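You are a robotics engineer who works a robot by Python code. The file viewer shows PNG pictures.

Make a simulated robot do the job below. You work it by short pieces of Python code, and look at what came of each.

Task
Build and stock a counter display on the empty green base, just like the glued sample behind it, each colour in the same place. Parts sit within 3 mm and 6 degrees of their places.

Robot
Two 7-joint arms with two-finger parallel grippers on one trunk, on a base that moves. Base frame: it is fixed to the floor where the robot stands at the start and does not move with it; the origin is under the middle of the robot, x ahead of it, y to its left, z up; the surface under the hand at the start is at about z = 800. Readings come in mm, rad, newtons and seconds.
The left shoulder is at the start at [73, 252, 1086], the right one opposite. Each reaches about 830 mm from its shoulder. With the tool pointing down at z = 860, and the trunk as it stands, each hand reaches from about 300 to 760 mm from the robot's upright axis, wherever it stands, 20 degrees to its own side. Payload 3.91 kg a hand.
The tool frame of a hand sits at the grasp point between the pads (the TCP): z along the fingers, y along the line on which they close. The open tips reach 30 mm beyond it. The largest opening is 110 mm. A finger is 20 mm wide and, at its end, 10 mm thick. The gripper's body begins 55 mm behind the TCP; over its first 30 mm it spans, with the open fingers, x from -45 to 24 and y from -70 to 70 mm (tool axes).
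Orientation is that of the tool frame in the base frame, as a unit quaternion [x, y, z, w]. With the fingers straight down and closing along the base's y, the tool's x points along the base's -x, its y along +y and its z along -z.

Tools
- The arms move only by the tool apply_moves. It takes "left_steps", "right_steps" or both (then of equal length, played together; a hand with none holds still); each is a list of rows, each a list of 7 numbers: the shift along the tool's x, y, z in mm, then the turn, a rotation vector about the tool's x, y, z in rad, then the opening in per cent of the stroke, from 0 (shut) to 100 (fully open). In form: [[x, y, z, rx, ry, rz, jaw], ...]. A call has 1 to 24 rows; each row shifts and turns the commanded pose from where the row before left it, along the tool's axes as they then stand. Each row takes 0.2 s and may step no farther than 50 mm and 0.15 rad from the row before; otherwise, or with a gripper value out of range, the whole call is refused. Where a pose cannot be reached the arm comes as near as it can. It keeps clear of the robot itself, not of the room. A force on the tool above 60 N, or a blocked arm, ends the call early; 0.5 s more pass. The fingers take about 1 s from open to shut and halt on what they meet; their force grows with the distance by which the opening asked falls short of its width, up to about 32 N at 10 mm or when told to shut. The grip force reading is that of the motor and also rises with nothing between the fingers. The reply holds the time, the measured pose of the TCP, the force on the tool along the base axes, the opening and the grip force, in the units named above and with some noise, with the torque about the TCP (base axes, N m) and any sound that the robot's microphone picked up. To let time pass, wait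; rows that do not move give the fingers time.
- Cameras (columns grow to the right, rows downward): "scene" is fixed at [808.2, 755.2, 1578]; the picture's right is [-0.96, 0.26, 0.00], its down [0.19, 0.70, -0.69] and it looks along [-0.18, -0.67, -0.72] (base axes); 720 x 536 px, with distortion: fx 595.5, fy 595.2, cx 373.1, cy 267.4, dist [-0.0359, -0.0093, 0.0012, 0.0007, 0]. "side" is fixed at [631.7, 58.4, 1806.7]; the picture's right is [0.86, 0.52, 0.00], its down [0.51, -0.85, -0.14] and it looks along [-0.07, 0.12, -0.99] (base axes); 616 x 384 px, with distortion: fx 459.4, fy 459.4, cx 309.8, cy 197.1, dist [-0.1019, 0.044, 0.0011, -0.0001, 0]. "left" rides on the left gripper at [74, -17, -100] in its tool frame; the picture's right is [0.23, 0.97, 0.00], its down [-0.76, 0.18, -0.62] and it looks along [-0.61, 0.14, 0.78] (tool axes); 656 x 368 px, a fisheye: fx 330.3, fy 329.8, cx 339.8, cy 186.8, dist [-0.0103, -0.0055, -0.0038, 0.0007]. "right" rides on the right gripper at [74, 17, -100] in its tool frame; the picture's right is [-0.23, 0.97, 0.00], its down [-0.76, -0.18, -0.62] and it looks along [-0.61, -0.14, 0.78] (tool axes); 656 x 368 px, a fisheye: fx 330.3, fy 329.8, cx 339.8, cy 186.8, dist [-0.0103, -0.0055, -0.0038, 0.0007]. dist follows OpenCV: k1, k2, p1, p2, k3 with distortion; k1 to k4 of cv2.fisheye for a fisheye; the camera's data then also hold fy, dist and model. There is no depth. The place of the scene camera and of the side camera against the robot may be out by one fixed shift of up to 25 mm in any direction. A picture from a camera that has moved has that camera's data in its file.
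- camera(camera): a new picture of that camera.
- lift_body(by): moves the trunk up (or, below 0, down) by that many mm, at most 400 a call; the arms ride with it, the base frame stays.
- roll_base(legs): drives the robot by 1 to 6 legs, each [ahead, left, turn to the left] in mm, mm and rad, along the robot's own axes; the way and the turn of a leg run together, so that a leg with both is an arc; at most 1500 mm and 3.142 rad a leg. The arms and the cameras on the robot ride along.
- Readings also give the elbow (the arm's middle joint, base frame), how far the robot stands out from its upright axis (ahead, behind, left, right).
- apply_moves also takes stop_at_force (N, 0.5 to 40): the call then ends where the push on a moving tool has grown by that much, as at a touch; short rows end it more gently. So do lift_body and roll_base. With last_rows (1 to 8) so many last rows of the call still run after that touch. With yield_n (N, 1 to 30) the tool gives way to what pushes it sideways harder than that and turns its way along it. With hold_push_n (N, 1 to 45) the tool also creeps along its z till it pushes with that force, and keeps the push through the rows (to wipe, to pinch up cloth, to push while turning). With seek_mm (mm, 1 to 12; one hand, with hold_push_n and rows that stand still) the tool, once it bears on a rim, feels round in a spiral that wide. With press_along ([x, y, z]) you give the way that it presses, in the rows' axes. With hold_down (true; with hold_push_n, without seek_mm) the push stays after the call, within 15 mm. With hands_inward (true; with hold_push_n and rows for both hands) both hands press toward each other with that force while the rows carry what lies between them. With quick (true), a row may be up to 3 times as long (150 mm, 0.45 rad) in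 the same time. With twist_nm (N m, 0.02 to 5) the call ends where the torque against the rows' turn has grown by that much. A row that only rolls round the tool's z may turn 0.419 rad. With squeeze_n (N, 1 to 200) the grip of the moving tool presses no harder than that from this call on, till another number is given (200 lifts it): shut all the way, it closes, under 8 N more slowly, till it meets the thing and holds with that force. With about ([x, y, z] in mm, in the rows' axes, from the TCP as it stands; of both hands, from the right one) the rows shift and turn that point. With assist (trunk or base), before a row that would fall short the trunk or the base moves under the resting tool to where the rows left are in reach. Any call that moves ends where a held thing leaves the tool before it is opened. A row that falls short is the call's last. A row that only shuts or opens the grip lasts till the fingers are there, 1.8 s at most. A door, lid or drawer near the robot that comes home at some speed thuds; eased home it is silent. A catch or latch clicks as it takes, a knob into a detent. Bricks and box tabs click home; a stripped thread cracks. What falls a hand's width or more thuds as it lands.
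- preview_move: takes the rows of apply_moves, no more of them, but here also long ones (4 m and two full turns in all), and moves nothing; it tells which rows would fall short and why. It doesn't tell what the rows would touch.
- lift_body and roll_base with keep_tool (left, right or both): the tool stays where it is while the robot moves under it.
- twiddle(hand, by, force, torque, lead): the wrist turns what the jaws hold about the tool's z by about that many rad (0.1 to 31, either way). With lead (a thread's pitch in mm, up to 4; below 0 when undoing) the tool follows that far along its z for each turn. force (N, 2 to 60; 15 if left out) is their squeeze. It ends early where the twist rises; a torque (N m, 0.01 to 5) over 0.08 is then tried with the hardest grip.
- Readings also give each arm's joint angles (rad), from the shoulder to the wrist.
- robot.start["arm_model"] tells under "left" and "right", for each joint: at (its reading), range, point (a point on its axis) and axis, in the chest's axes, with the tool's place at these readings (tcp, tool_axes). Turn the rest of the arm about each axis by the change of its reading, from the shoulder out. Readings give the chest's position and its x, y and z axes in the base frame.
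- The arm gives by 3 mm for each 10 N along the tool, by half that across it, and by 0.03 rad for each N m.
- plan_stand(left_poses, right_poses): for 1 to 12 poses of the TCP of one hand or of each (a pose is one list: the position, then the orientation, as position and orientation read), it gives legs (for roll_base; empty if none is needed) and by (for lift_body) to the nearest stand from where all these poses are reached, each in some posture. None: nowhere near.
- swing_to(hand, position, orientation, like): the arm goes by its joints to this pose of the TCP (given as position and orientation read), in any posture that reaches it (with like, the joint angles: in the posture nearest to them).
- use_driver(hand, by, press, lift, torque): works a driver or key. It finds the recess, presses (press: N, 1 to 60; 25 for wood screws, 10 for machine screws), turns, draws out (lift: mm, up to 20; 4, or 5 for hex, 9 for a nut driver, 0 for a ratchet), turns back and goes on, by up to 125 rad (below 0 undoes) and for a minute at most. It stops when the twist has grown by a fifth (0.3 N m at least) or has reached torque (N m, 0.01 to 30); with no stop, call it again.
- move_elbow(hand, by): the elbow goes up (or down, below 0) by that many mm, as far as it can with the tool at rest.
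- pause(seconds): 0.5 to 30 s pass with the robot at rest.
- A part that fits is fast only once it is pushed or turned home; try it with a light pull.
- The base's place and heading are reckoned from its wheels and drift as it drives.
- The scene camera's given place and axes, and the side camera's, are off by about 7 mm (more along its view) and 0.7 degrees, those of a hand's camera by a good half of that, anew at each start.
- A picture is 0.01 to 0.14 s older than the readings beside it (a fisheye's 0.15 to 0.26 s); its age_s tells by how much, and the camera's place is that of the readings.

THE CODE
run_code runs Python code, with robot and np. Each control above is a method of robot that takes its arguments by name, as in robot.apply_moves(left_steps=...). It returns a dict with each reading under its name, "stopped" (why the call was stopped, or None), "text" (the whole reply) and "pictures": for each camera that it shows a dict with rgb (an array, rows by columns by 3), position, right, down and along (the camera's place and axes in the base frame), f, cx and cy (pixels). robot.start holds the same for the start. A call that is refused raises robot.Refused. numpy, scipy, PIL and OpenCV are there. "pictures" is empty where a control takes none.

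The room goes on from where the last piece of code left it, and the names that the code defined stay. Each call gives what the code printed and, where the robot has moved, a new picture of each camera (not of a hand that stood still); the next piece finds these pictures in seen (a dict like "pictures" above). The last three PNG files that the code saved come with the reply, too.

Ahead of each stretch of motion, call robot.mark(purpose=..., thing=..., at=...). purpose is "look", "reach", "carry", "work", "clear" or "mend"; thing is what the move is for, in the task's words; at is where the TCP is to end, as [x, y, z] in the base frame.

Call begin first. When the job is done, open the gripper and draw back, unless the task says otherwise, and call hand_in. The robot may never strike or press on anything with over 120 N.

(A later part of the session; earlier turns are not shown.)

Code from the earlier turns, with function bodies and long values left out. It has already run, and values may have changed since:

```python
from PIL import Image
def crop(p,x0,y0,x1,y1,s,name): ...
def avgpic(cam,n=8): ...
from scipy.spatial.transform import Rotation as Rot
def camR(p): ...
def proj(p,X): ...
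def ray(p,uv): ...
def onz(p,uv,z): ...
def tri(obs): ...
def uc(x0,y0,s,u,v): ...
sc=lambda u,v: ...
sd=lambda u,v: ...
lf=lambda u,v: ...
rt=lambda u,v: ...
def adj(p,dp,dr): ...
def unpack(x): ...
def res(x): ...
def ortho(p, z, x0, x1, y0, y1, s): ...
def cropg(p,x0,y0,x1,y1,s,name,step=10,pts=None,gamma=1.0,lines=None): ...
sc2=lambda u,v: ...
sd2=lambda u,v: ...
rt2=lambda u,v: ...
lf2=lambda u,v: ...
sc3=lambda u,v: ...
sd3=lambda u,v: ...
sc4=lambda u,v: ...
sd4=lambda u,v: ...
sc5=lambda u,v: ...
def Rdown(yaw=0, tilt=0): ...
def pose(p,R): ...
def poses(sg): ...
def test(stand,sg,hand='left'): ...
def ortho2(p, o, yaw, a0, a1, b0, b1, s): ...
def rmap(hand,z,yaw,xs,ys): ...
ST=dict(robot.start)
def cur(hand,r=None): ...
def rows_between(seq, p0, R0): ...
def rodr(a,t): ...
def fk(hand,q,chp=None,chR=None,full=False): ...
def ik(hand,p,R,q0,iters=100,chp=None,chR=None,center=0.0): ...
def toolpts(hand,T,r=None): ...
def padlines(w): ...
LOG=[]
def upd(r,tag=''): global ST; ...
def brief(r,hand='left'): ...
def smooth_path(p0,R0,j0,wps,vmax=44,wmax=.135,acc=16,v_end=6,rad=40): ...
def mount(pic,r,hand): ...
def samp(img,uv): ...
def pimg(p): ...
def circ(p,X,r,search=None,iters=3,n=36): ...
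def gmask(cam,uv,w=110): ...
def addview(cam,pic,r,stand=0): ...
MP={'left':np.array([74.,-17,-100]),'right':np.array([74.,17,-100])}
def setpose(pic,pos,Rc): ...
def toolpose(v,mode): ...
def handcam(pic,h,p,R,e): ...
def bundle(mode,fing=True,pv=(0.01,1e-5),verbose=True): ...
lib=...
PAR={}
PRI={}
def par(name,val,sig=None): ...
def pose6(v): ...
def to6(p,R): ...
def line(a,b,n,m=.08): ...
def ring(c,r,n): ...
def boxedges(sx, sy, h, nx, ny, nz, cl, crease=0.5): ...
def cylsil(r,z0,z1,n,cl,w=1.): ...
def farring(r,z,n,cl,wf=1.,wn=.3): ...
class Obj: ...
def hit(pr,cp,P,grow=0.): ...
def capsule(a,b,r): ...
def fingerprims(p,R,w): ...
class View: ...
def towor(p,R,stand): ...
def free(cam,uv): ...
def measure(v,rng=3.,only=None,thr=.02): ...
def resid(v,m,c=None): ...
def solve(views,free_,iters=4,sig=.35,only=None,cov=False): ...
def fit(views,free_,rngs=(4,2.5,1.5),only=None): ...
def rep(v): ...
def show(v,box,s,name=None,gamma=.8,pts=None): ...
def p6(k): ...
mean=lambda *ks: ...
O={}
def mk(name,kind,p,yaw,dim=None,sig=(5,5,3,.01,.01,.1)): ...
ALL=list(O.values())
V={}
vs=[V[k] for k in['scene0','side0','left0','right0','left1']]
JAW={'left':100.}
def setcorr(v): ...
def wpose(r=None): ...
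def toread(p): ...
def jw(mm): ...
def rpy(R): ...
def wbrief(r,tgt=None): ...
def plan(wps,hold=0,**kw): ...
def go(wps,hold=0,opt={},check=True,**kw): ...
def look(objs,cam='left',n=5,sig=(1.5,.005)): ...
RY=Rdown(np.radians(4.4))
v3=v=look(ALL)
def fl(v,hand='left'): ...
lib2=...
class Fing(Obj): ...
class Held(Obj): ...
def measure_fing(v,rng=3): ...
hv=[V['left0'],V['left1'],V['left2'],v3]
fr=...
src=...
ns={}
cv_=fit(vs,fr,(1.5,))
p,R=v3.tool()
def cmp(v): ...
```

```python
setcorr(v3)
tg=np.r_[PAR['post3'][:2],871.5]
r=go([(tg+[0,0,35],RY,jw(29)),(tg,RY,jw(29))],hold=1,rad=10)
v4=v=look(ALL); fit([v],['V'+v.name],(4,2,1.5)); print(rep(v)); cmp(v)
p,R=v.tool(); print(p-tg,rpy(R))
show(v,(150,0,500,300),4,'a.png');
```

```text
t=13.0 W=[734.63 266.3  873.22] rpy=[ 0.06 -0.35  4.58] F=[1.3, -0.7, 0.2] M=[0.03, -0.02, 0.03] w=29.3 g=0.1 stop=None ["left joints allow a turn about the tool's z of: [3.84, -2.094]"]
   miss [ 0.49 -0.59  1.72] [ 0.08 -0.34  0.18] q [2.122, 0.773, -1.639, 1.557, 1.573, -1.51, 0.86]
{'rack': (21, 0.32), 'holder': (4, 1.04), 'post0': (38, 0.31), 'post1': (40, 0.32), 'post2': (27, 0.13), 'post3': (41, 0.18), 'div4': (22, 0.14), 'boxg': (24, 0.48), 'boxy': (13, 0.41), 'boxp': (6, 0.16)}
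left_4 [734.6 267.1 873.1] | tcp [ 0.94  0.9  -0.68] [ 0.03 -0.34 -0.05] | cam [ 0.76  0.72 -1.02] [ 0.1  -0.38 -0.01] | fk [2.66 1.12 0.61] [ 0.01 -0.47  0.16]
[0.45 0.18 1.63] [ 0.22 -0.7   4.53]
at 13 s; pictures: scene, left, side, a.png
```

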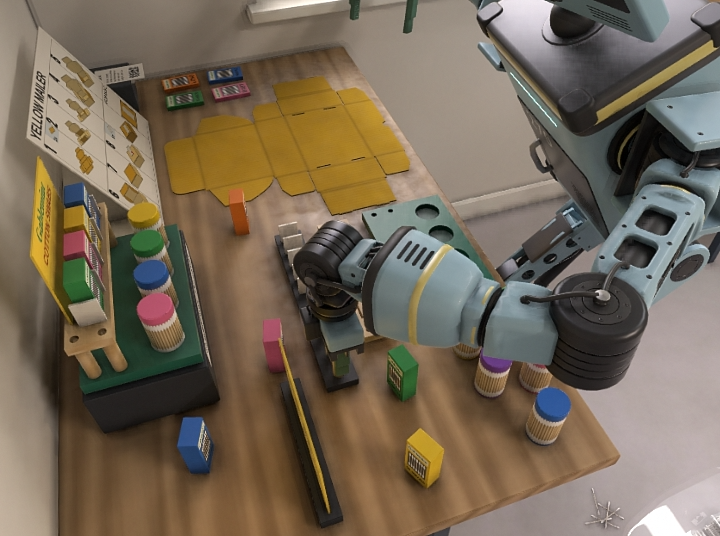

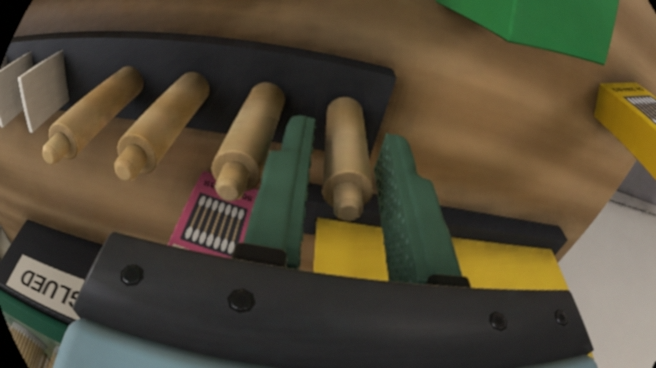

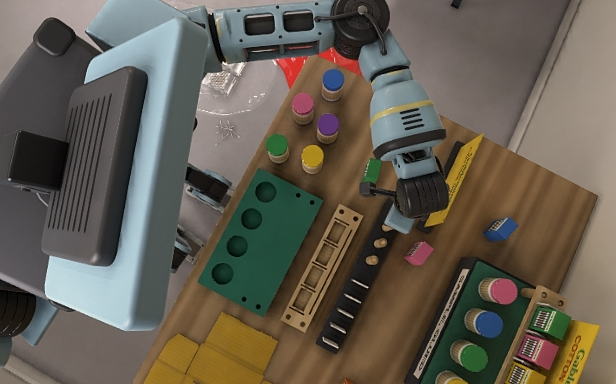

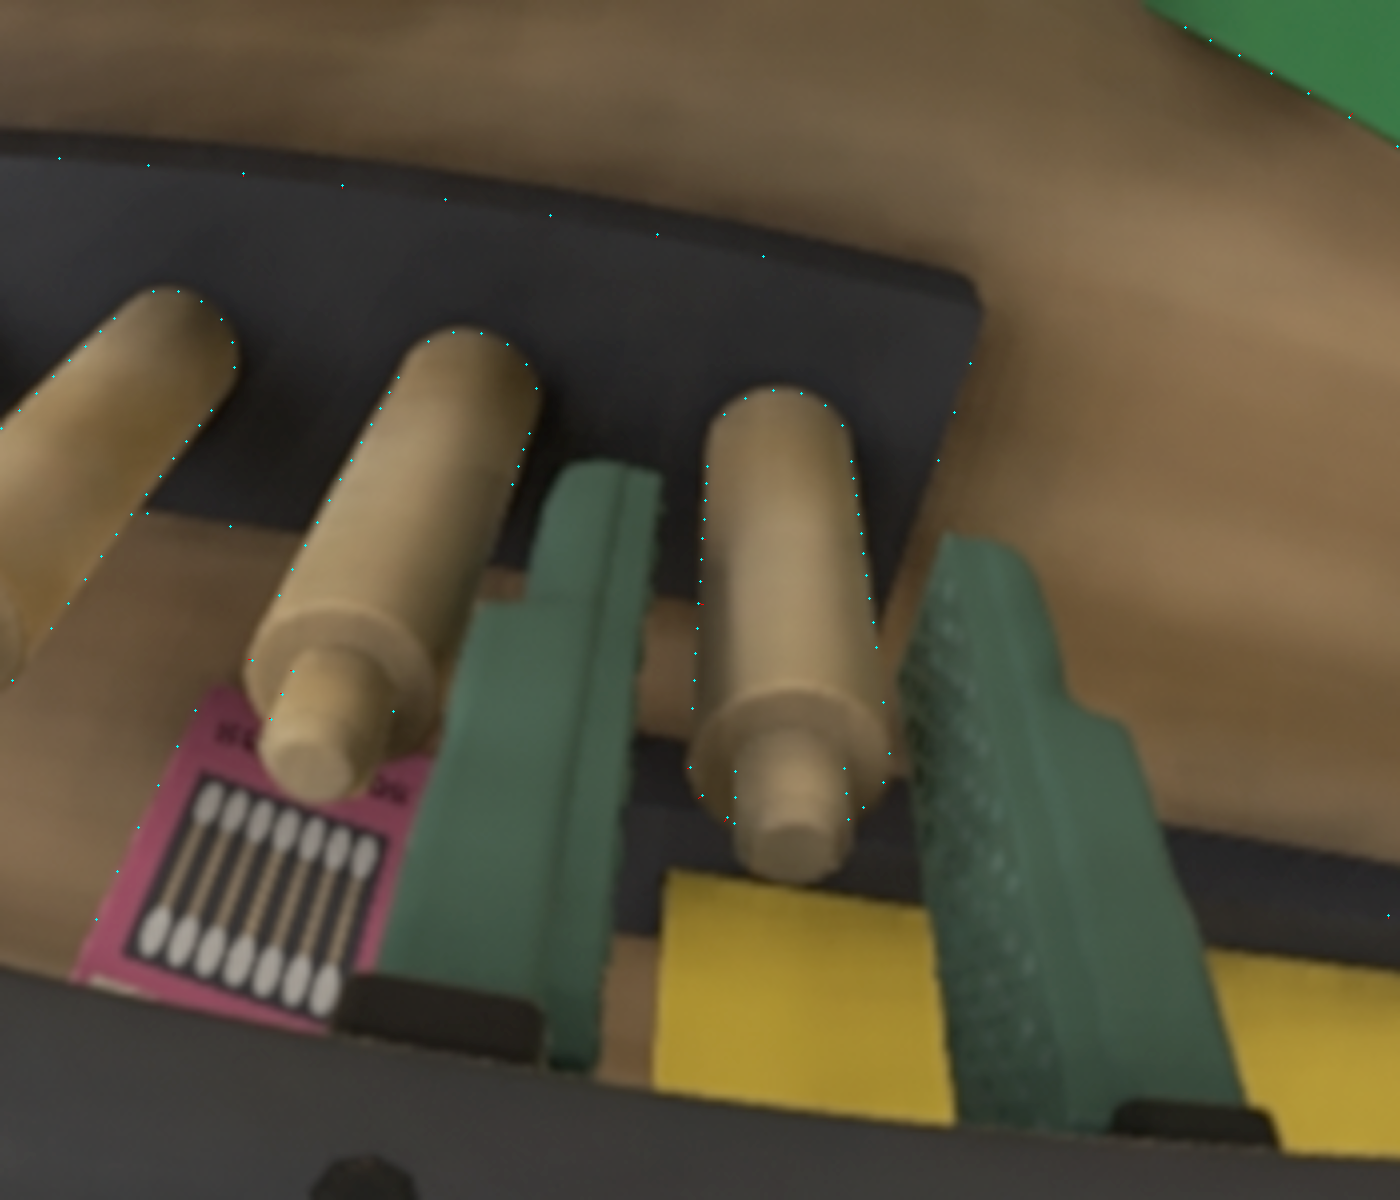

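```python
def grip(jaw,squeeze=None,n=1):
    opt={} if squeeze is None else dict(squeeze_n=squeeze)
    r=upd(robot.apply_moves(left_steps=[[0,0,0,0,0,0,jaw]]*n,**opt)); JAW['left']=jaw; wbrief(r); return r
vs.append(v4); measure_fing(v4,2); hv.append(v4)
fr=list(dict.fromkeys(fr+['V'+v4.name]))
cv_=fit(vs,fr,(1.5,)); print(p6('Cleft'),PAR['Dpost'],[p6('post%d'%i)[:3] for i in range(4)]); cmp(v3);cmp(v4); print(rpy(v4.tool()[1]),rep(v4))
setcorr(v4)
r=grip(0,n=3)
rest=[o for o in ALL if o.name!='post3']
v5=v=look(ALL); fit([v],['V'+v.name],(3,1.5),only=rest); cmp(v)
def inhand(name,src,v,sig):
    p,R=v.tool(); R=R@Rdown(0).T; q,Q=src.frame(); par(name,to6(R.T@(q-p),R.T@Q),sig); return Held(name,src.kind,src.dim,v)
h=inhand('Hpost3',O['post3'],v,(.4,1,.3,.01,.005,1e-4)); print(p6('Hpost3'))
v.objs=rest+[h]; v.meas.pop('post3',None); fit([v],['Hpost3'],(3,1.5),only=[h]); print(p6('Hpost3'),rep(v))
show(v,(250,60,450,260),5,'a.png');
```

```text
[-1.25 -2.44  7.13 -0.21 -0.32  0.31] [ 8.94 60.3   4.85 11.  ] [array([743.36, 147.17, 874.98]), array([740.34, 187.06, 875.07]), array([737.31, 226.96, 874.95]), array([734.19, 266.87, 875.27])]
left_1 [736.3 266.2 929.7] | tcp [ 0.68 -0.15 -0.42] [-0.17  0.06  0.01] | cam [ 1.01  0.62 -0.32] [ 0.02  0.06 -0.09] | fk [ 2.73  0.96 -1.06] [-0.05  0.09  0.08]
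left_4 [734.6 267.  873.2] | tcp [ 0.61  0.6  -0.49] [ 0.03 -0.33 -0.04] | cam [ 0.43  0.42 -0.84] [ 0.09 -0.36 -0.  ] | fk [2.32 0.82 0.8 ] [ 0.01 -0.45  0.17]
[ 0.22 -0.68  4.54] {'fing': (39, 0.2), 'rack': (21, 0.21), 'post0': (39, 0.28), 'post1': (40, 0.23), 'post2': (26, 0.13), 'post3': (41, 0.2), 'div4': (22, 0.08), 'boxg': (24, 0.31), 'boxy': (13, 0.31), 'boxp': (6, 0.15)}
t=14.0 W=[734.6  267.03 872.95] rpy=[ 0.23 -0.56  4.42] F=[0.2, -0.4, 0.6] M=[0.0, 0.02, 0.0] w=17.1 g=31.9 stop=None ['left_mean force: [-0.17, 0.31, 0.17]', "left joints allow a turn about the tool's z of: [3.84, -2.094]"]
left_5 [734.6 267.1 873.3] | tcp [ 0.61  0.7  -0.18] [-0.05 -0.47  0.08] | cam [ 0.45  0.41 -0.62] [ 0.01 -0.4   0.  ] | fk [ 2.36 -0.08  0.82] [-0.07 -0.48  0.06]
[-0.41 -0.22  2.02 -0.13  0.7  -4.55]
[-0.44 -0.    2.01  0.11  0.73 -4.55] {'rack': (22, 0.23), 'holder': (4, 0.81), 'post0': (39, 0.23), 'post1': (42, 0.28), 'post2': (39, 0.16), 'div4': (22, 0.1), 'boxg': (24, 0.4), 'boxy': (13, 0.48), 'boxp': (6, 0.22), 'Hpost3': (12, 0.11)}
at 14 s; pictures: scene, left, side, a.png
```

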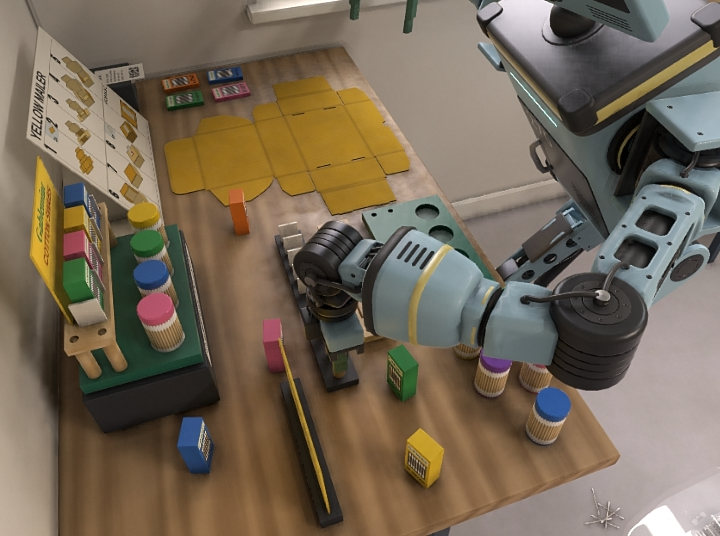

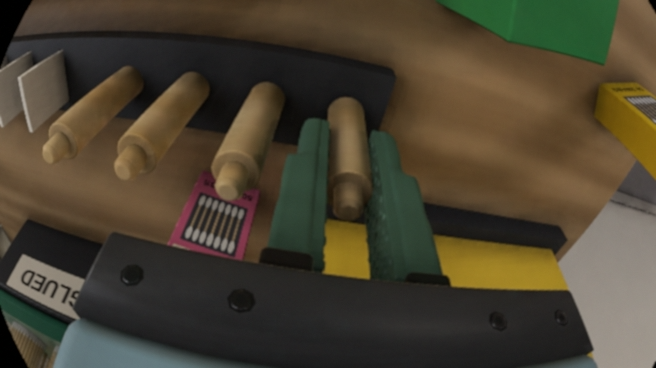

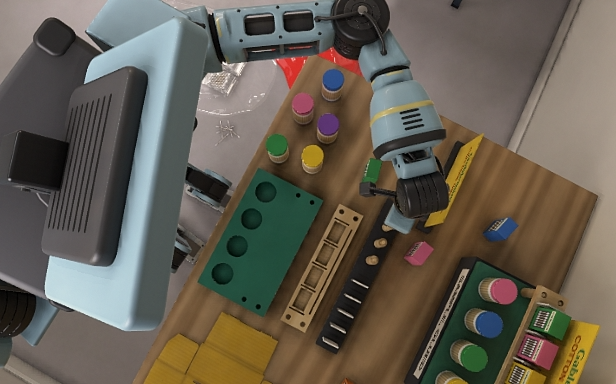

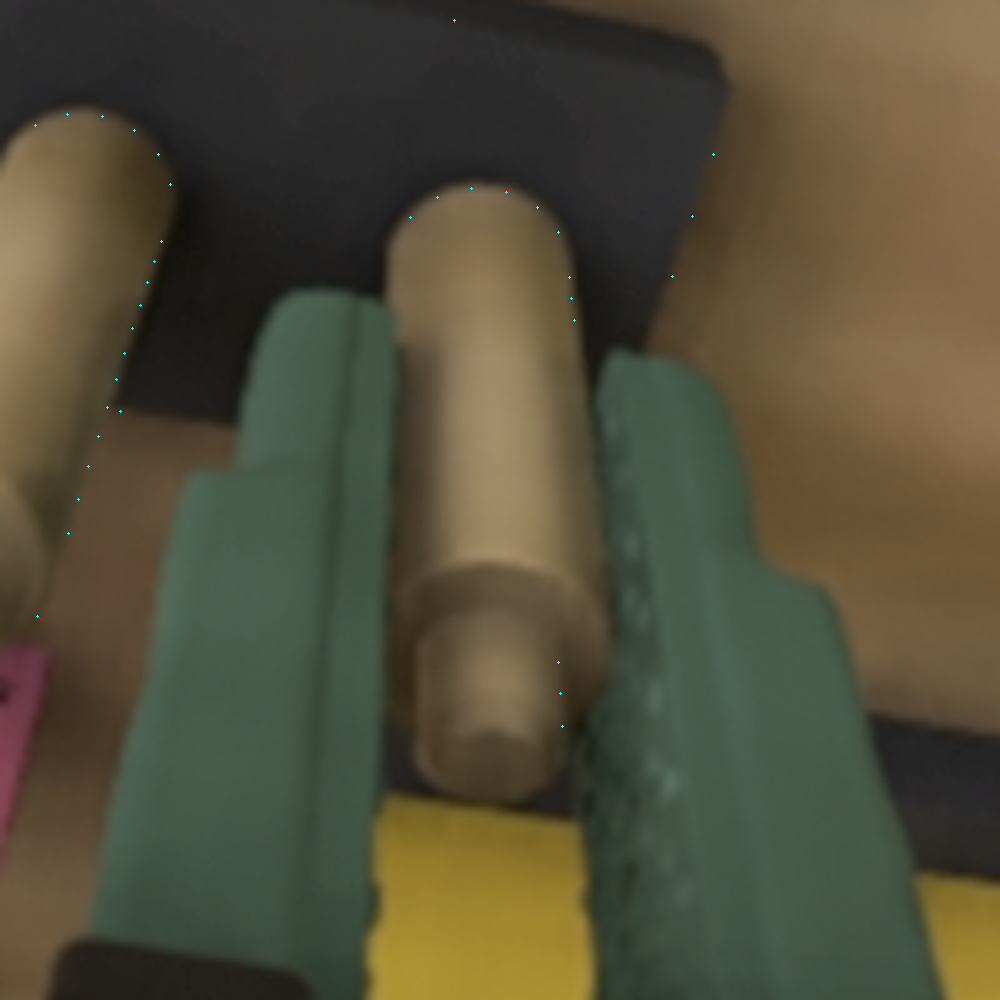

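```python
def toolfor(hname,q,Q):
    a,A=pose6(PAR[hname]); R=Q@A.T; return np.array(q,float)-R@a,R@Rdown(0)
def Rz(a): return Rot.from_euler('z',a).as_matrix()
def basept(x,y,z=0): p,R=O['base'].frame(); return p+R@[x,y,z]
def postpose(hname,hole,up):
    return toolfor(hname,hole+[0,0,60.3+up],Rz(np.radians(4.4)+PAR[hname][5]))
setcorr(v5); ALL=rest
hole=basept(17,125)
tg,Rt=postpose('Hpost3',hole,21)
p0,R0=wpose()
robot.mark(purpose='carry',thing='post',at=toread(postpose('Hpost3',hole,0)[0]))
r=go([(p0+[0,0,55],R0,0),(np.r_[tg[:2],p0[2]+55],Rt,0),(tg,Rt,0)],hold=2,rad=[32,25])
v6=v=look(ALL); h=Held('Hpost3','post','post',v); v.objs=ALL+[h]
fit([v],['V'+v.name],(6,3,1.5),only=ALL); cmp(v); print(p6('Hpost3'))
fit([v],['Hpost3'],(3,1.5),only=[h]); print(p6('Hpost3'),rep(v))
q,Q=h.frame(); print('peg tip - hole',q+Q@[0,0,-72]-hole,np.degrees(Q[:2,2]))
show(v,(150,0,500,260),4,'a.png');
```

```text
t=16.5 W=[572.54 190.63 902.15] rpy=[-0.09 -0.58  4.2 ] F=[-0.3, 1.0, -0.3] M=[-0.05, 0.01, -0.02] w=17.0 g=31.7 stop=None ['left_mean force: [-0.04, -0.4, -0.23]', "left joints allow a turn about the tool's z of: [4.363, -1.571]"]
   miss [0.39 1.94 1.83] [ 0.01  0.16 -0.2 ] q [2.176, 0.859, -1.632, 2.206, 1.6, -1.536, 1.415]
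left_6 [573.1 190.  900.1] | tcp [ 1.21  0.06 -2.24] [-0.17 -0.17 -0.09] | cam [ 0.52  0.09 -1.25] [-0.08 -0.33  0.01] | fk [ 0.91 -0.78 -0.72] [-0.15 -0.17  0.02]
[-0.44 -0.    2.01  0.11  0.73 -4.55]
[-0.47  0.02  2.01  0.14  0.75 -4.55] {'base': (42, 0.21), 'shelf': (111, 0.08), 'rack': (15, 0.22), 'boxg': (9, 0.09), 'boxy': (15, 0.33), 'tubY': (54, 0.41), 'tubV': (46, 0.35), 'tubP': (5, 1.28), 'Hpost3': (12, 0.1)}
peg tip - hole [0.37 1.21 9.08] [0.48 0.08]
at 16 s; pictures: scene, left, side, a.png
```

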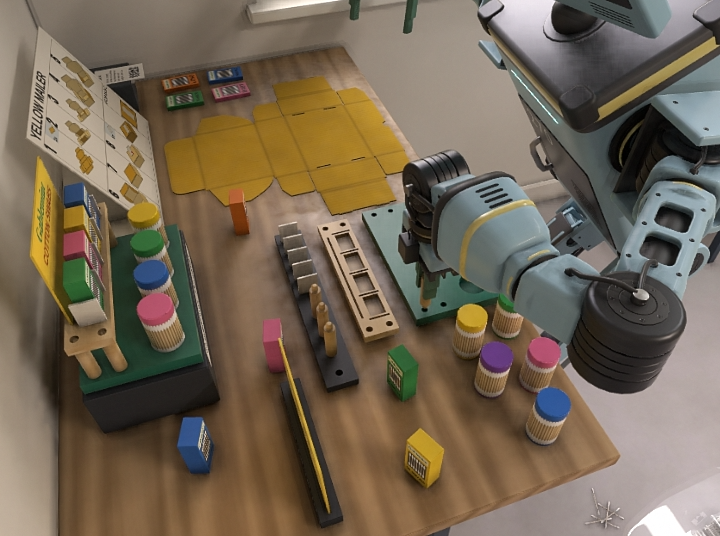

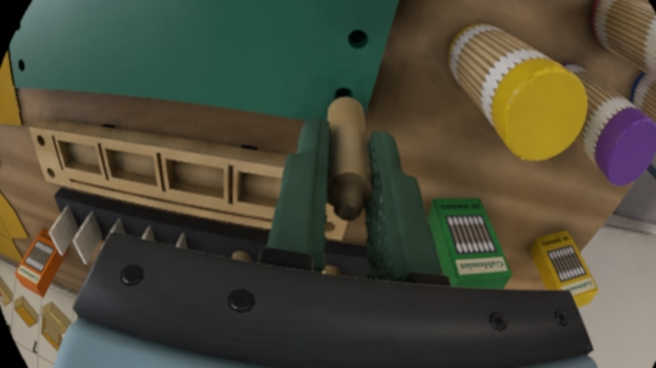

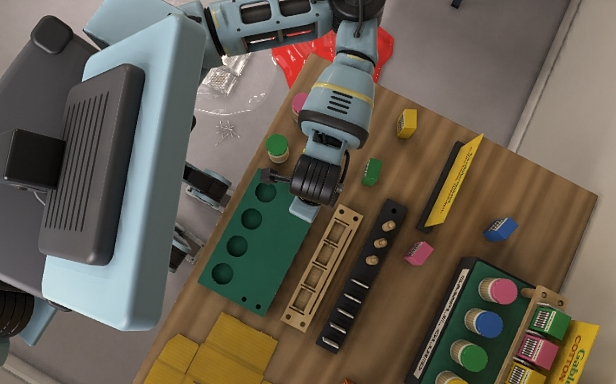

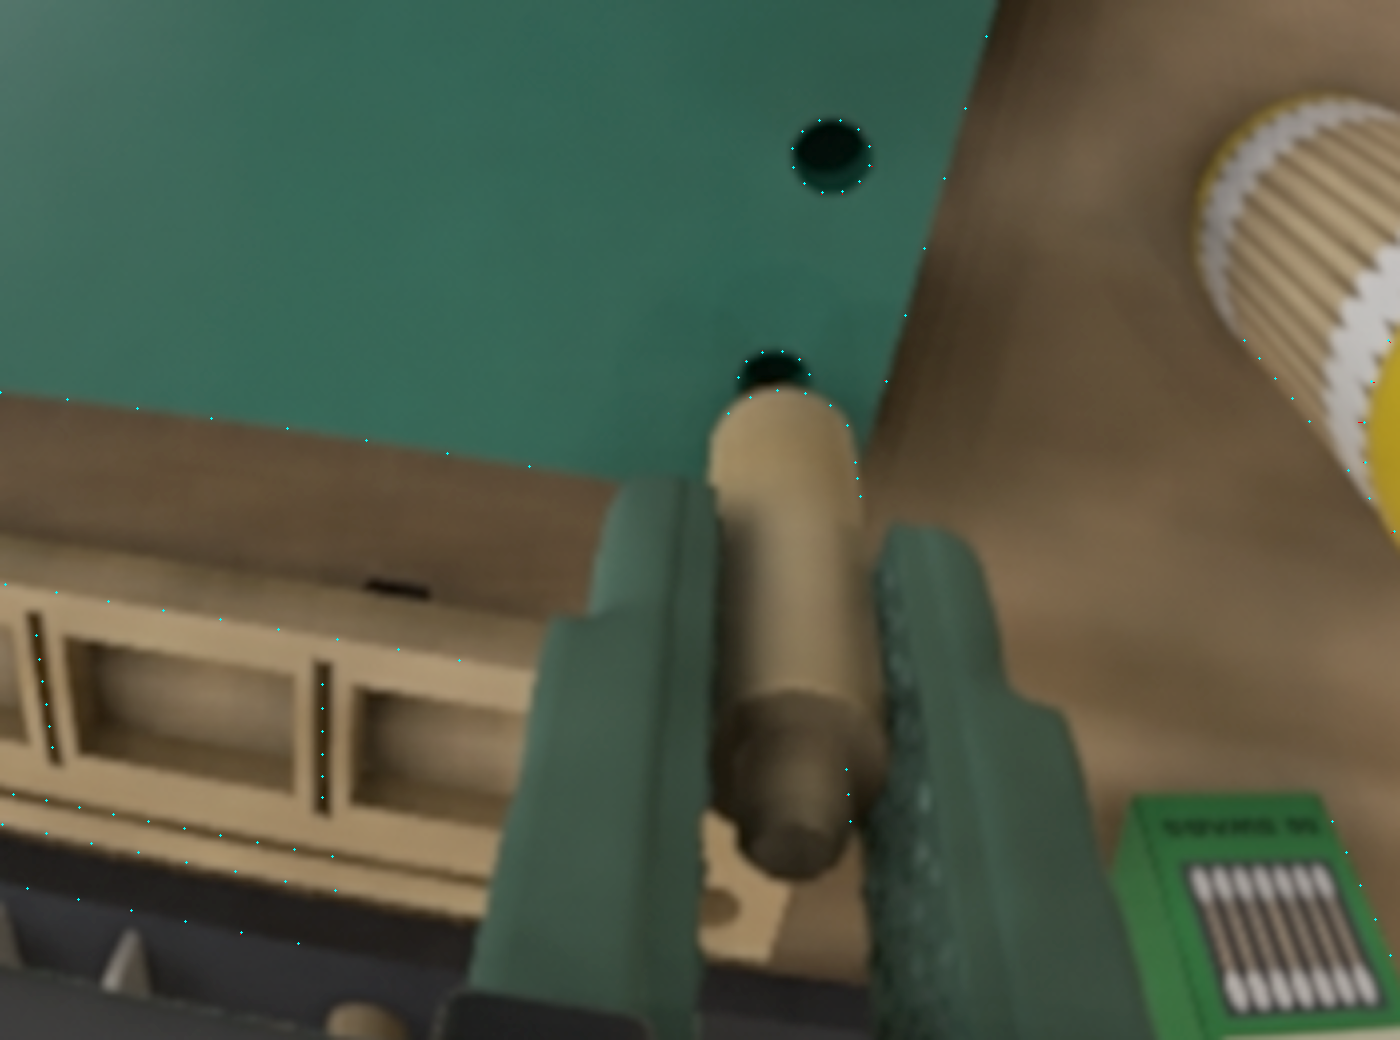

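```python
setcorr(v6)
s6=look(ALL+[h],'scene')
q,Q=h.frame()
def ringl(c,r,Q=np.eye(3)): P_=ring([0,0,0],r,16)[0]@Q.T+c; return np.vstack([P_,P_[:1]])
Ls=[ringl(q+Q@[0,0,-60.3],9),ringl(q+Q@[0,0,-72],3.5),ringl(hole,5.3)]
a=cropg(s6.cam(),405,270,455,325,12,None,gamma=.7);b=cropg(s6.cam(),405,270,455,325,12,None,lines=Ls,gamma=.7)
Image.fromarray(np.hstack([a,b])).save('a.png')
```

```text
at 16 s; pictures: a.png
```

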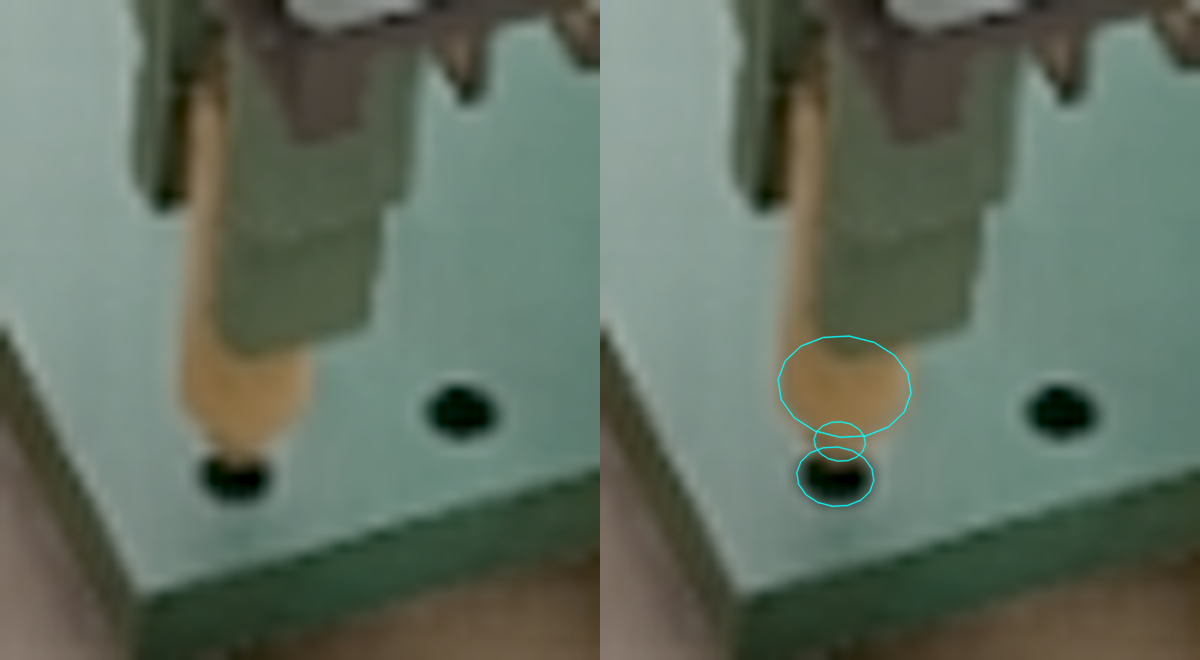

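```python
def insert(seat,Rt,ups,force=8,jaw=None):
    jaw=JAW['left'] if jaw is None else jaw
    p0,R0=wpose(); seq=[(seat+[0,0,u],Rt,jaw) for u in ups]
    r=upd(robot.apply_moves(left_steps=rows_between(seq,p0,R0),stop_at_force=force)); wbrief(r,(seat,Rt)); return r
seat,Rt=postpose('Hpost3',hole,0)
r=insert(seat,Rt,[18,14,10,6,2,-1,-3])
v7=v=look(ALL); h=Held('Hpost3','post','post',v); v.objs=ALL+[h]
fit([v],['V'+v.name],(5,3,1.5),only=ALL); cmp(v)
fit([v],['Hpost3'],(3,1.5),only=[h]); print(p6('Hpost3'),rep(v))
q,Q=h.frame(); print('shoulder - hole',q+Q@[0,0,-60.3]-hole,np.degrees(Q[:2,2]))
```

```text
t=18.1 W=[571.54 189.78 878.6 ] rpy=[-0.45 -1.06  4.38] F=[2.8, 0.8, 4.8] M=[-0.03, -0.06, 0.01] w=17.0 g=31.9 stop=None ["left joints allow a turn about the tool's z of: [4.363, -1.571]"]
   miss [-0.65  1.11 -0.73] [-0.29 -0.33 -0.03] q [2.135, 0.862, -1.653, 2.222, 1.532, -1.503, 1.438]
left_8 [571.3 189.3 880.9] | tcp [ 0.96 -0.39  0.05] [-0.14 -0.19  0.07] | cam [0.01 1.37 0.1 ] [ 0.02 -0.18 -0.08] | fk [ 0.88 -0.3  -0.21] [-0.08 -0.09  0.11]
[-0.43  0.02  2.02  0.04  0.72 -4.55] {'base': (35, 0.25), 'shelf': (111, 0.07), 'boxg': (6, 0.09), 'boxy': (9, 0.31), 'tubY': (53, 0.39), 'tubV': (33, 0.26), 'Hpost3': (12, 0.07)}
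shoulder - hole [-0.45  0.31  1.57] [-0.39  0.35]
at 18 s; pictures: scene, left, side
```

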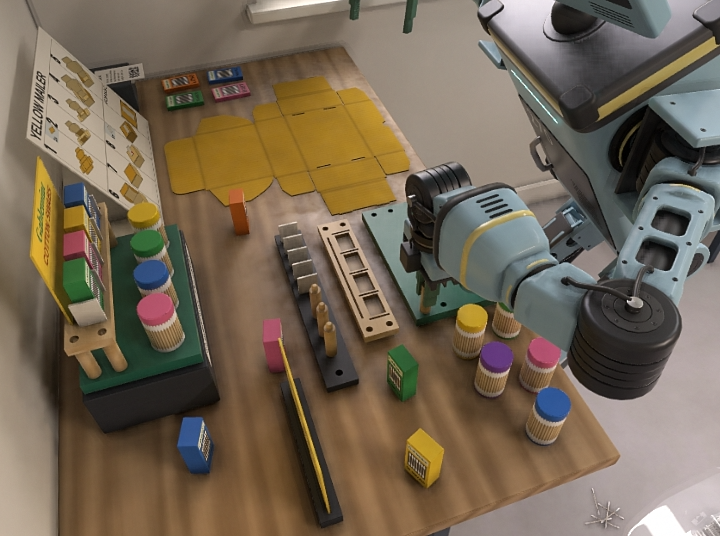

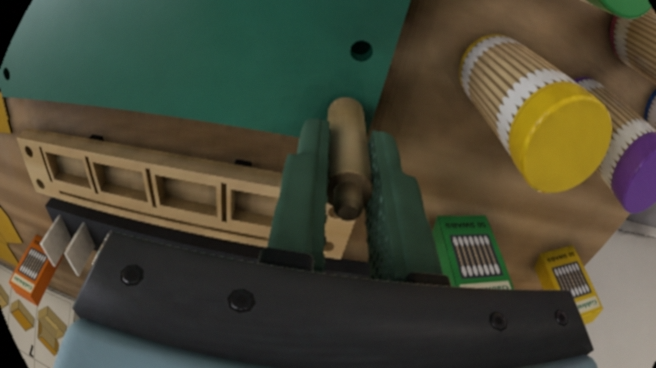

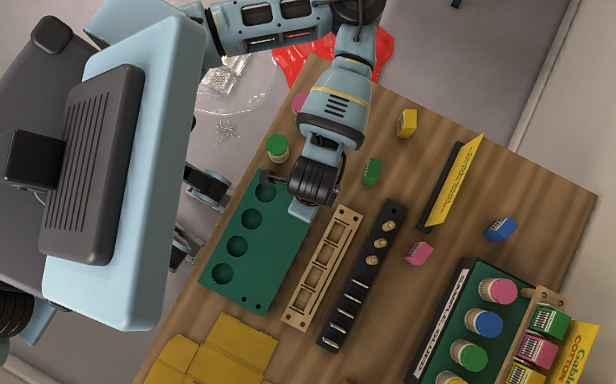

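```python
robot.mark(purpose='work',thing='post, press home',at=toread(seat))
r=upd(robot.apply_moves(left_steps=[[0,0,1,0,0,0,0],[0,0,1,0,0,0,0],[0,0,0,0,0,0,0],[0,0,0,0,0,0,0]],stop_at_force=12)); wbrief(r,(seat,Rt))
v8=v=look(ALL); h=Held('Hpost3','post','post',v); v.objs=ALL+[h]
fit([v],['V'+v.name],(5,3,1.5),only=ALL); cmp(v)
fit([v],['Hpost3'],(3,1.5),only=[h]); print(p6('Hpost3'),rep(v))
q,Q=h.frame(); print('shoulder - hole',q+Q@[0,0,-60.3]-hole,np.degrees(Q[:2,2]))
```

```text
t=19.1 W=[571.74 189.68 878.5 ] rpy=[-0.32 -0.72  4.49] F=[0.9, 0.4, 10.7] M=[0.04, 0.01, 0.0] w=17.0 g=31.7 stop=None ['left_mean force: [-0.1, 0.58, 11.03]', "left joints allow a turn about the tool's z of: [4.363, -1.571]"]
   miss [-0.45  1.01 -0.83] [-0.19  0.02  0.09] q [2.133, 0.86, -1.653, 2.217, 1.538, -1.506, 1.435]
left_9 [571.5 189.4 879.6] | tcp [ 0.96 -0.26 -1.13] [-0.17 -0.32 -0.03] | cam [ 0.65  1.73 -1.51] [-0.01 -0.29 -0.06] | fk [ 1.64 -0.45 -0.91] [-0.13 -0.32  0.1 ]
[-0.41  0.05  2.02  0.03  0.71 -4.55] {'base': (35, 0.18), 'shelf': (111, 0.07), 'boxg': (6, 0.21), 'boxy': (8, 0.41), 'tubY': (53, 0.37), 'tubV': (34, 0.25), 'Hpost3': (12, 0.09)}
shoulder - hole [-0.45  0.42  0.29] [-0.19  0.29]
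at 19 s; pictures: scene, side
```

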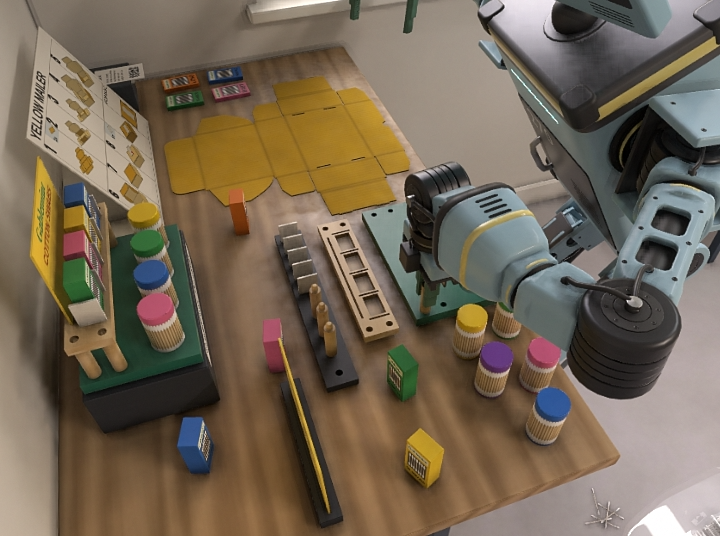

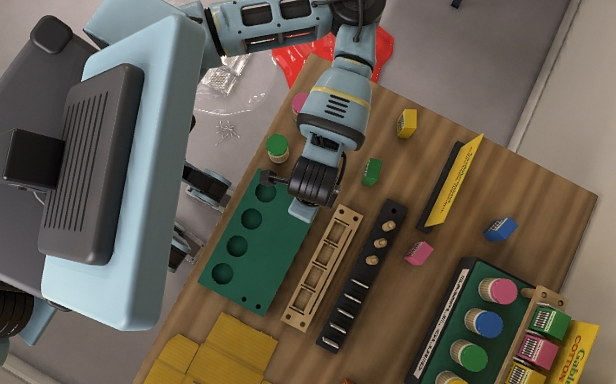

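```python
def cmdpose():
    p,R=wpose(); Fv=np.array(ST.get('left_mean force',ST['left_wrist_force']),float)
    if np.linalg.norm(Fv)>2: p=p-Fv*[.15,.15,.3]
    return p,R
def leave(jaw,wps,hold=2,nopen=1,**kw):
    p0,R0=cmdpose(); seq=smooth_path(p0,R0,jaw,wps,**kw); seq=[(p0,R0,jaw)]*nopen+seq+[seq[-1]]*hold
    rows=rows_between(seq,p0,R0)
    for i in range(nopen): rows[i][:6]=[0.]*6
    assert len(rows)<=24,len(rows)
    pv=robot.preview_move(left_steps=rows)
    if 'every row is in reach' not in pv['text']: raise RuntimeError(pv['text'])
    r=upd(robot.apply_moves(left_steps=rows)); JAW['left']=rows[-1][6]; wbrief(r,seq[-1]); return r
def locate(extra=[],rngs=(6,3,1.5),only=None):
    v=look(ALL); fit([v],['V'+v.name],rngs,only=only or ALL); setcorr(v); cmp(v); return v
def placed(name,kind,p,yaw,sig,dim=None):
    o=mk(name,kind,p,yaw,dim,sig); ALL.append(o); return o
def release(jaw,thing,up):
    robot.mark(purpose='clear',thing=thing,at=toread(wpose()[0]+[0,0,up])); return grip(jaw)
setcorr(v8)
placed('pLB','post',hole+[0,0,60.3],0,(.4,.4,.3,.003,.003,1e-4))
def hover_post(name,first=False):
    release(jw(29),'post',55)
    p0,R0=wpose(); g=np.r_[PAR[name][:2],872.5]
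    robot.mark(purpose='reach',thing='post',at=toread(g))
    r=go([(p0+[0,0,75],RY,jw(29)),(g+[0,0,80],RY,jw(29)),(g+[0,0,52],RY,jw(29))],hold=3,rad=[25,22])
    v=locate(); print(rep(v)); print('off',v.tool()[0]-g,rpy(v.tool()[1])); return v,g
v,g=hover_post('post2')
```

```text
t=20.1 W=[571.39 189.46 879.6 ] rpy=[-0.56 -0.87  4.32] F=[0.0, -0.2, 0.7] M=[0.0, 0.01, 0.01] w=28.9 g=0.0 stop=None ['left_mean force: [0.46, -0.23, 0.12]', "left joints allow a turn about the tool's z of: [4.363, -1.571]"]
t=22.4 W=[737.12 227.17 920.2 ] rpy=[ 0.15 -0.32  4.32] F=[-0.6, -1.0, -0.6] M=[0.02, 0.04, -0.03] w=28.9 g=0.0 stop=None ['left_mean force: [-0.01, -0.05, -0.06]', "left joints allow a turn about the tool's z of: [3.84, -2.094]"]
   miss [-0.18  0.21 -4.3 ] [ 0.17 -0.31 -0.08] q [2.176, 0.682, -1.604, 1.531, 1.621, -1.59, 0.925]
left_10 [737.7 227.3 920.3] | tcp [ 1.49 -0.12 -1.07] [-0.08 -0.06  0.09] | cam [-0.08  0.42 -1.36] [-0.01 -0.06 -0.03] | fk [ 1.01 -0.72 -1.07] [-0.15 -0.13  0.04]
{'rack': (35, 0.18), 'holder': (7, 0.59), 'post0': (40, 0.12), 'post1': (41, 0.17), 'post2': (38, 0.18), 'div1': (6, 0.15), 'div2': (22, 0.06), 'div3': (24, 0.06), 'div4': (24, 0.07), 'sign': (5, 0.09), 'boxg': (34, 0.17), 'boxy': (21, 0.32)}
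off [ 0.35  0.35 47.77] [ 0.26 -0.06  4.44]
at 22 s; pictures: scene, left, side
```

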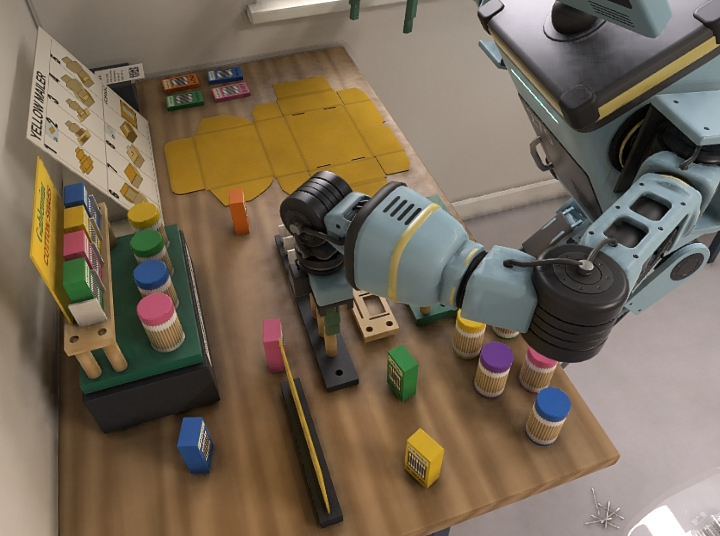

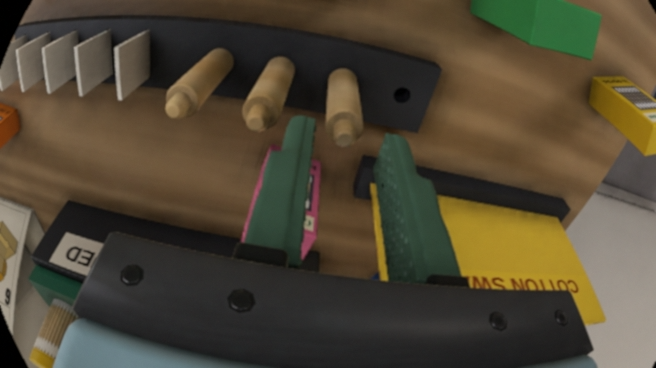

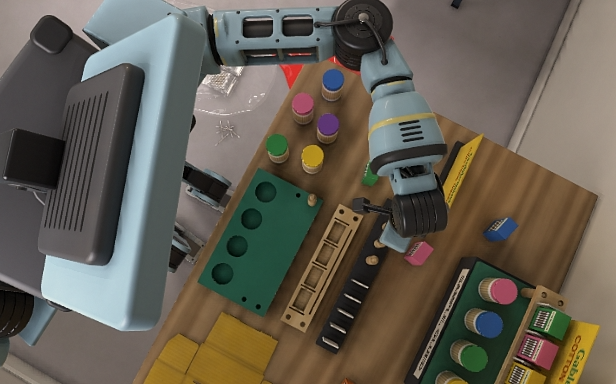

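```python
def pick_post(name,g):
    global ALL
    go([(g,RY,jw(29))],hold=1)
    r=grip(0,n=3); assert 15<r['left_grip_width']<19.5
    rest=[o for o in ALL if o.name!=name]; v=look(ALL); fit([v],['V'+v.name],(4,2,1.5),only=rest); setcorr(v); cmp(v)
    h=inhand('H'+name,O[name],v,(.4,1,.3,.01,.005,1e-4)); print('in hand',p6('H'+name))
    v.objs=rest+[h]; fit([v],['H'+name],(3,1.5),only=[h]); print('in hand',p6('H'+name),rep(v)); ALL=rest
def lookheld(hn,kind,dim,only=None,rng=(3,1.5)):
    v=look(ALL); h=Held(hn,kind,dim,v); v.objs=ALL+[h]
    fit([v],['V'+v.name],(6,3,1.5),only=only or ALL); setcorr(v); cmp(v)
    fit([v],[hn],rng,only=[h]); print('in hand',p6(hn),rep(v)); return v,h
def carry_post(name,hole,lift):
    hn='H'+name; tg,Rt=postpose(hn,hole,21); p0,R0=wpose()
    robot.mark(purpose='carry',thing='post',at=toread(postpose(hn,hole,0)[0]))
    go([(p0+[0,0,lift],R0,0),(np.r_[tg[:2],p0[2]+lift],Rt,0),(tg,Rt,0)],hold=3,rad=[lift-23,25])
    v,h=lookheld(hn,'post','post'); q,Q=h.frame(); print('peg tip - hole',q+Q@[0,0,-72]-hole,np.degrees(Q[:2,2])); return v
pick_post('post2',g)
hole=basept(-17,125)
# the way passes the standing post: go round it on the right, at a height that clears its top
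hn='Hpost2'; tg,Rt=postpose(hn,hole,21); p0,R0=wpose()
robot.mark(purpose='carry',thing='post',at=toread(postpose(hn,hole,0)[0]))
go([(p0+[0,0,108],R0,0),(np.r_[tg[:2],p0[2]+108],Rt,0),(tg,Rt,0)],hold=3,rad=[80,28])
v,h=lookheld(hn,'post','post'); q,Q=h.frame(); print('peg tip - hole',q+Q@[0,0,-72]-hole,np.degrees(Q[:2,2]))
show(v,(150,0,500,260),4,'a.png');
```

```text
t=23.6 W=[736.46 226.6  872.07] rpy=[ 0.26 -0.06  4.44] F=[0.6, -0.2, 0.7] M=[0.0, 0.01, -0.01] w=28.9 g=0.2 stop=None ["left joints allow a turn about the tool's z of: [3.84, -2.094]"]
   miss [-0.85 -0.35 -0.43] [ 0.27 -0.04  0.04] q [2.094, 0.684, -1.621, 1.539, 1.56, -1.517, 0.932]
t=24.6 W=[736.46 226.7  871.87] rpy=[ 0.26 -0.06  4.44] F=[-0.2, -0.4, 0.2] M=[0.02, 0.01, 0.0] w=16.7 g=31.5 stop=None ['left_mean force: [0.01, 0.25, 0.09]', "left joints allow a turn about the tool's z of: [3.84, -2.094]"]
left_11 [735.8 227.1 872.4] | tcp [ 0.82  0.28 -0.51] [-0.04 -0.19  0.13] | cam [ 0.77  0.64 -0.75] [-0.   -0.23 -0.09] | fk [ 0.71 -1.01 -1.49] [-0.02 -0.26 -0.02]
in hand [ 1.52 -0.25  2.52 -0.32  0.19 -4.48]
in hand [ 1.53 -0.07  2.52 -0.09  0.2  -4.48] {'rack': (29, 0.23), 'holder': (5, 0.92), 'post0': (37, 0.21), 'post1': (38, 0.2), 'div2': (4, 0.05), 'div3': (22, 0.1), 'div4': (24, 0.12), 'boxg': (35, 0.63), 'boxy': (7, 0.46), 'Hpost2': (12, 0.18)}
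t=27.5 W=[535.46 185.63 902.72] rpy=[-0.05  0.05  4.59] F=[0.3, 0.2, 0.4] M=[0.0, 0.01, 0.01] w=16.7 g=32.1 stop=None ['left_mean force: [0.33, 0.12, -0.24]', "left joints allow a turn about the tool's z of: [4.538, -1.396]"]
   miss [-0.81 -0.37  2.92] [-0.15  0.24  0.19] q [2.164, 0.878, -1.609, 2.335, 1.606, -1.552, 1.534]
left_12 [534.8 186.1 901.1] | tcp [ 0.16  0.71 -2.09] [-0.09 -0.11  0.09] | cam [-0.55  0.21 -2.4 ] [-0.09 -0.19 -0.02] | fk [ 0.32  0.13 -1.71] [-0.21 -0.19  0.07]
in hand [ 1.47  0.12  2.51 -0.19  0.22 -4.48] {'base': (55, 0.13), 'shelf': (87, 0.06), 'boxy': (5, 0.11), 'tubY': (56, 0.42), 'tubG': (34, 0.6), 'tubV': (56, 0.39), 'tubP': (31, 0.53), 'tubB': (6, 1.0), 'Hpost2': (12, 0.11)}
peg tip - hole [-1.93 -0.13 10.62] [0.32 0.31]
at 28 s; pictures: scene, left, side, a.png
```

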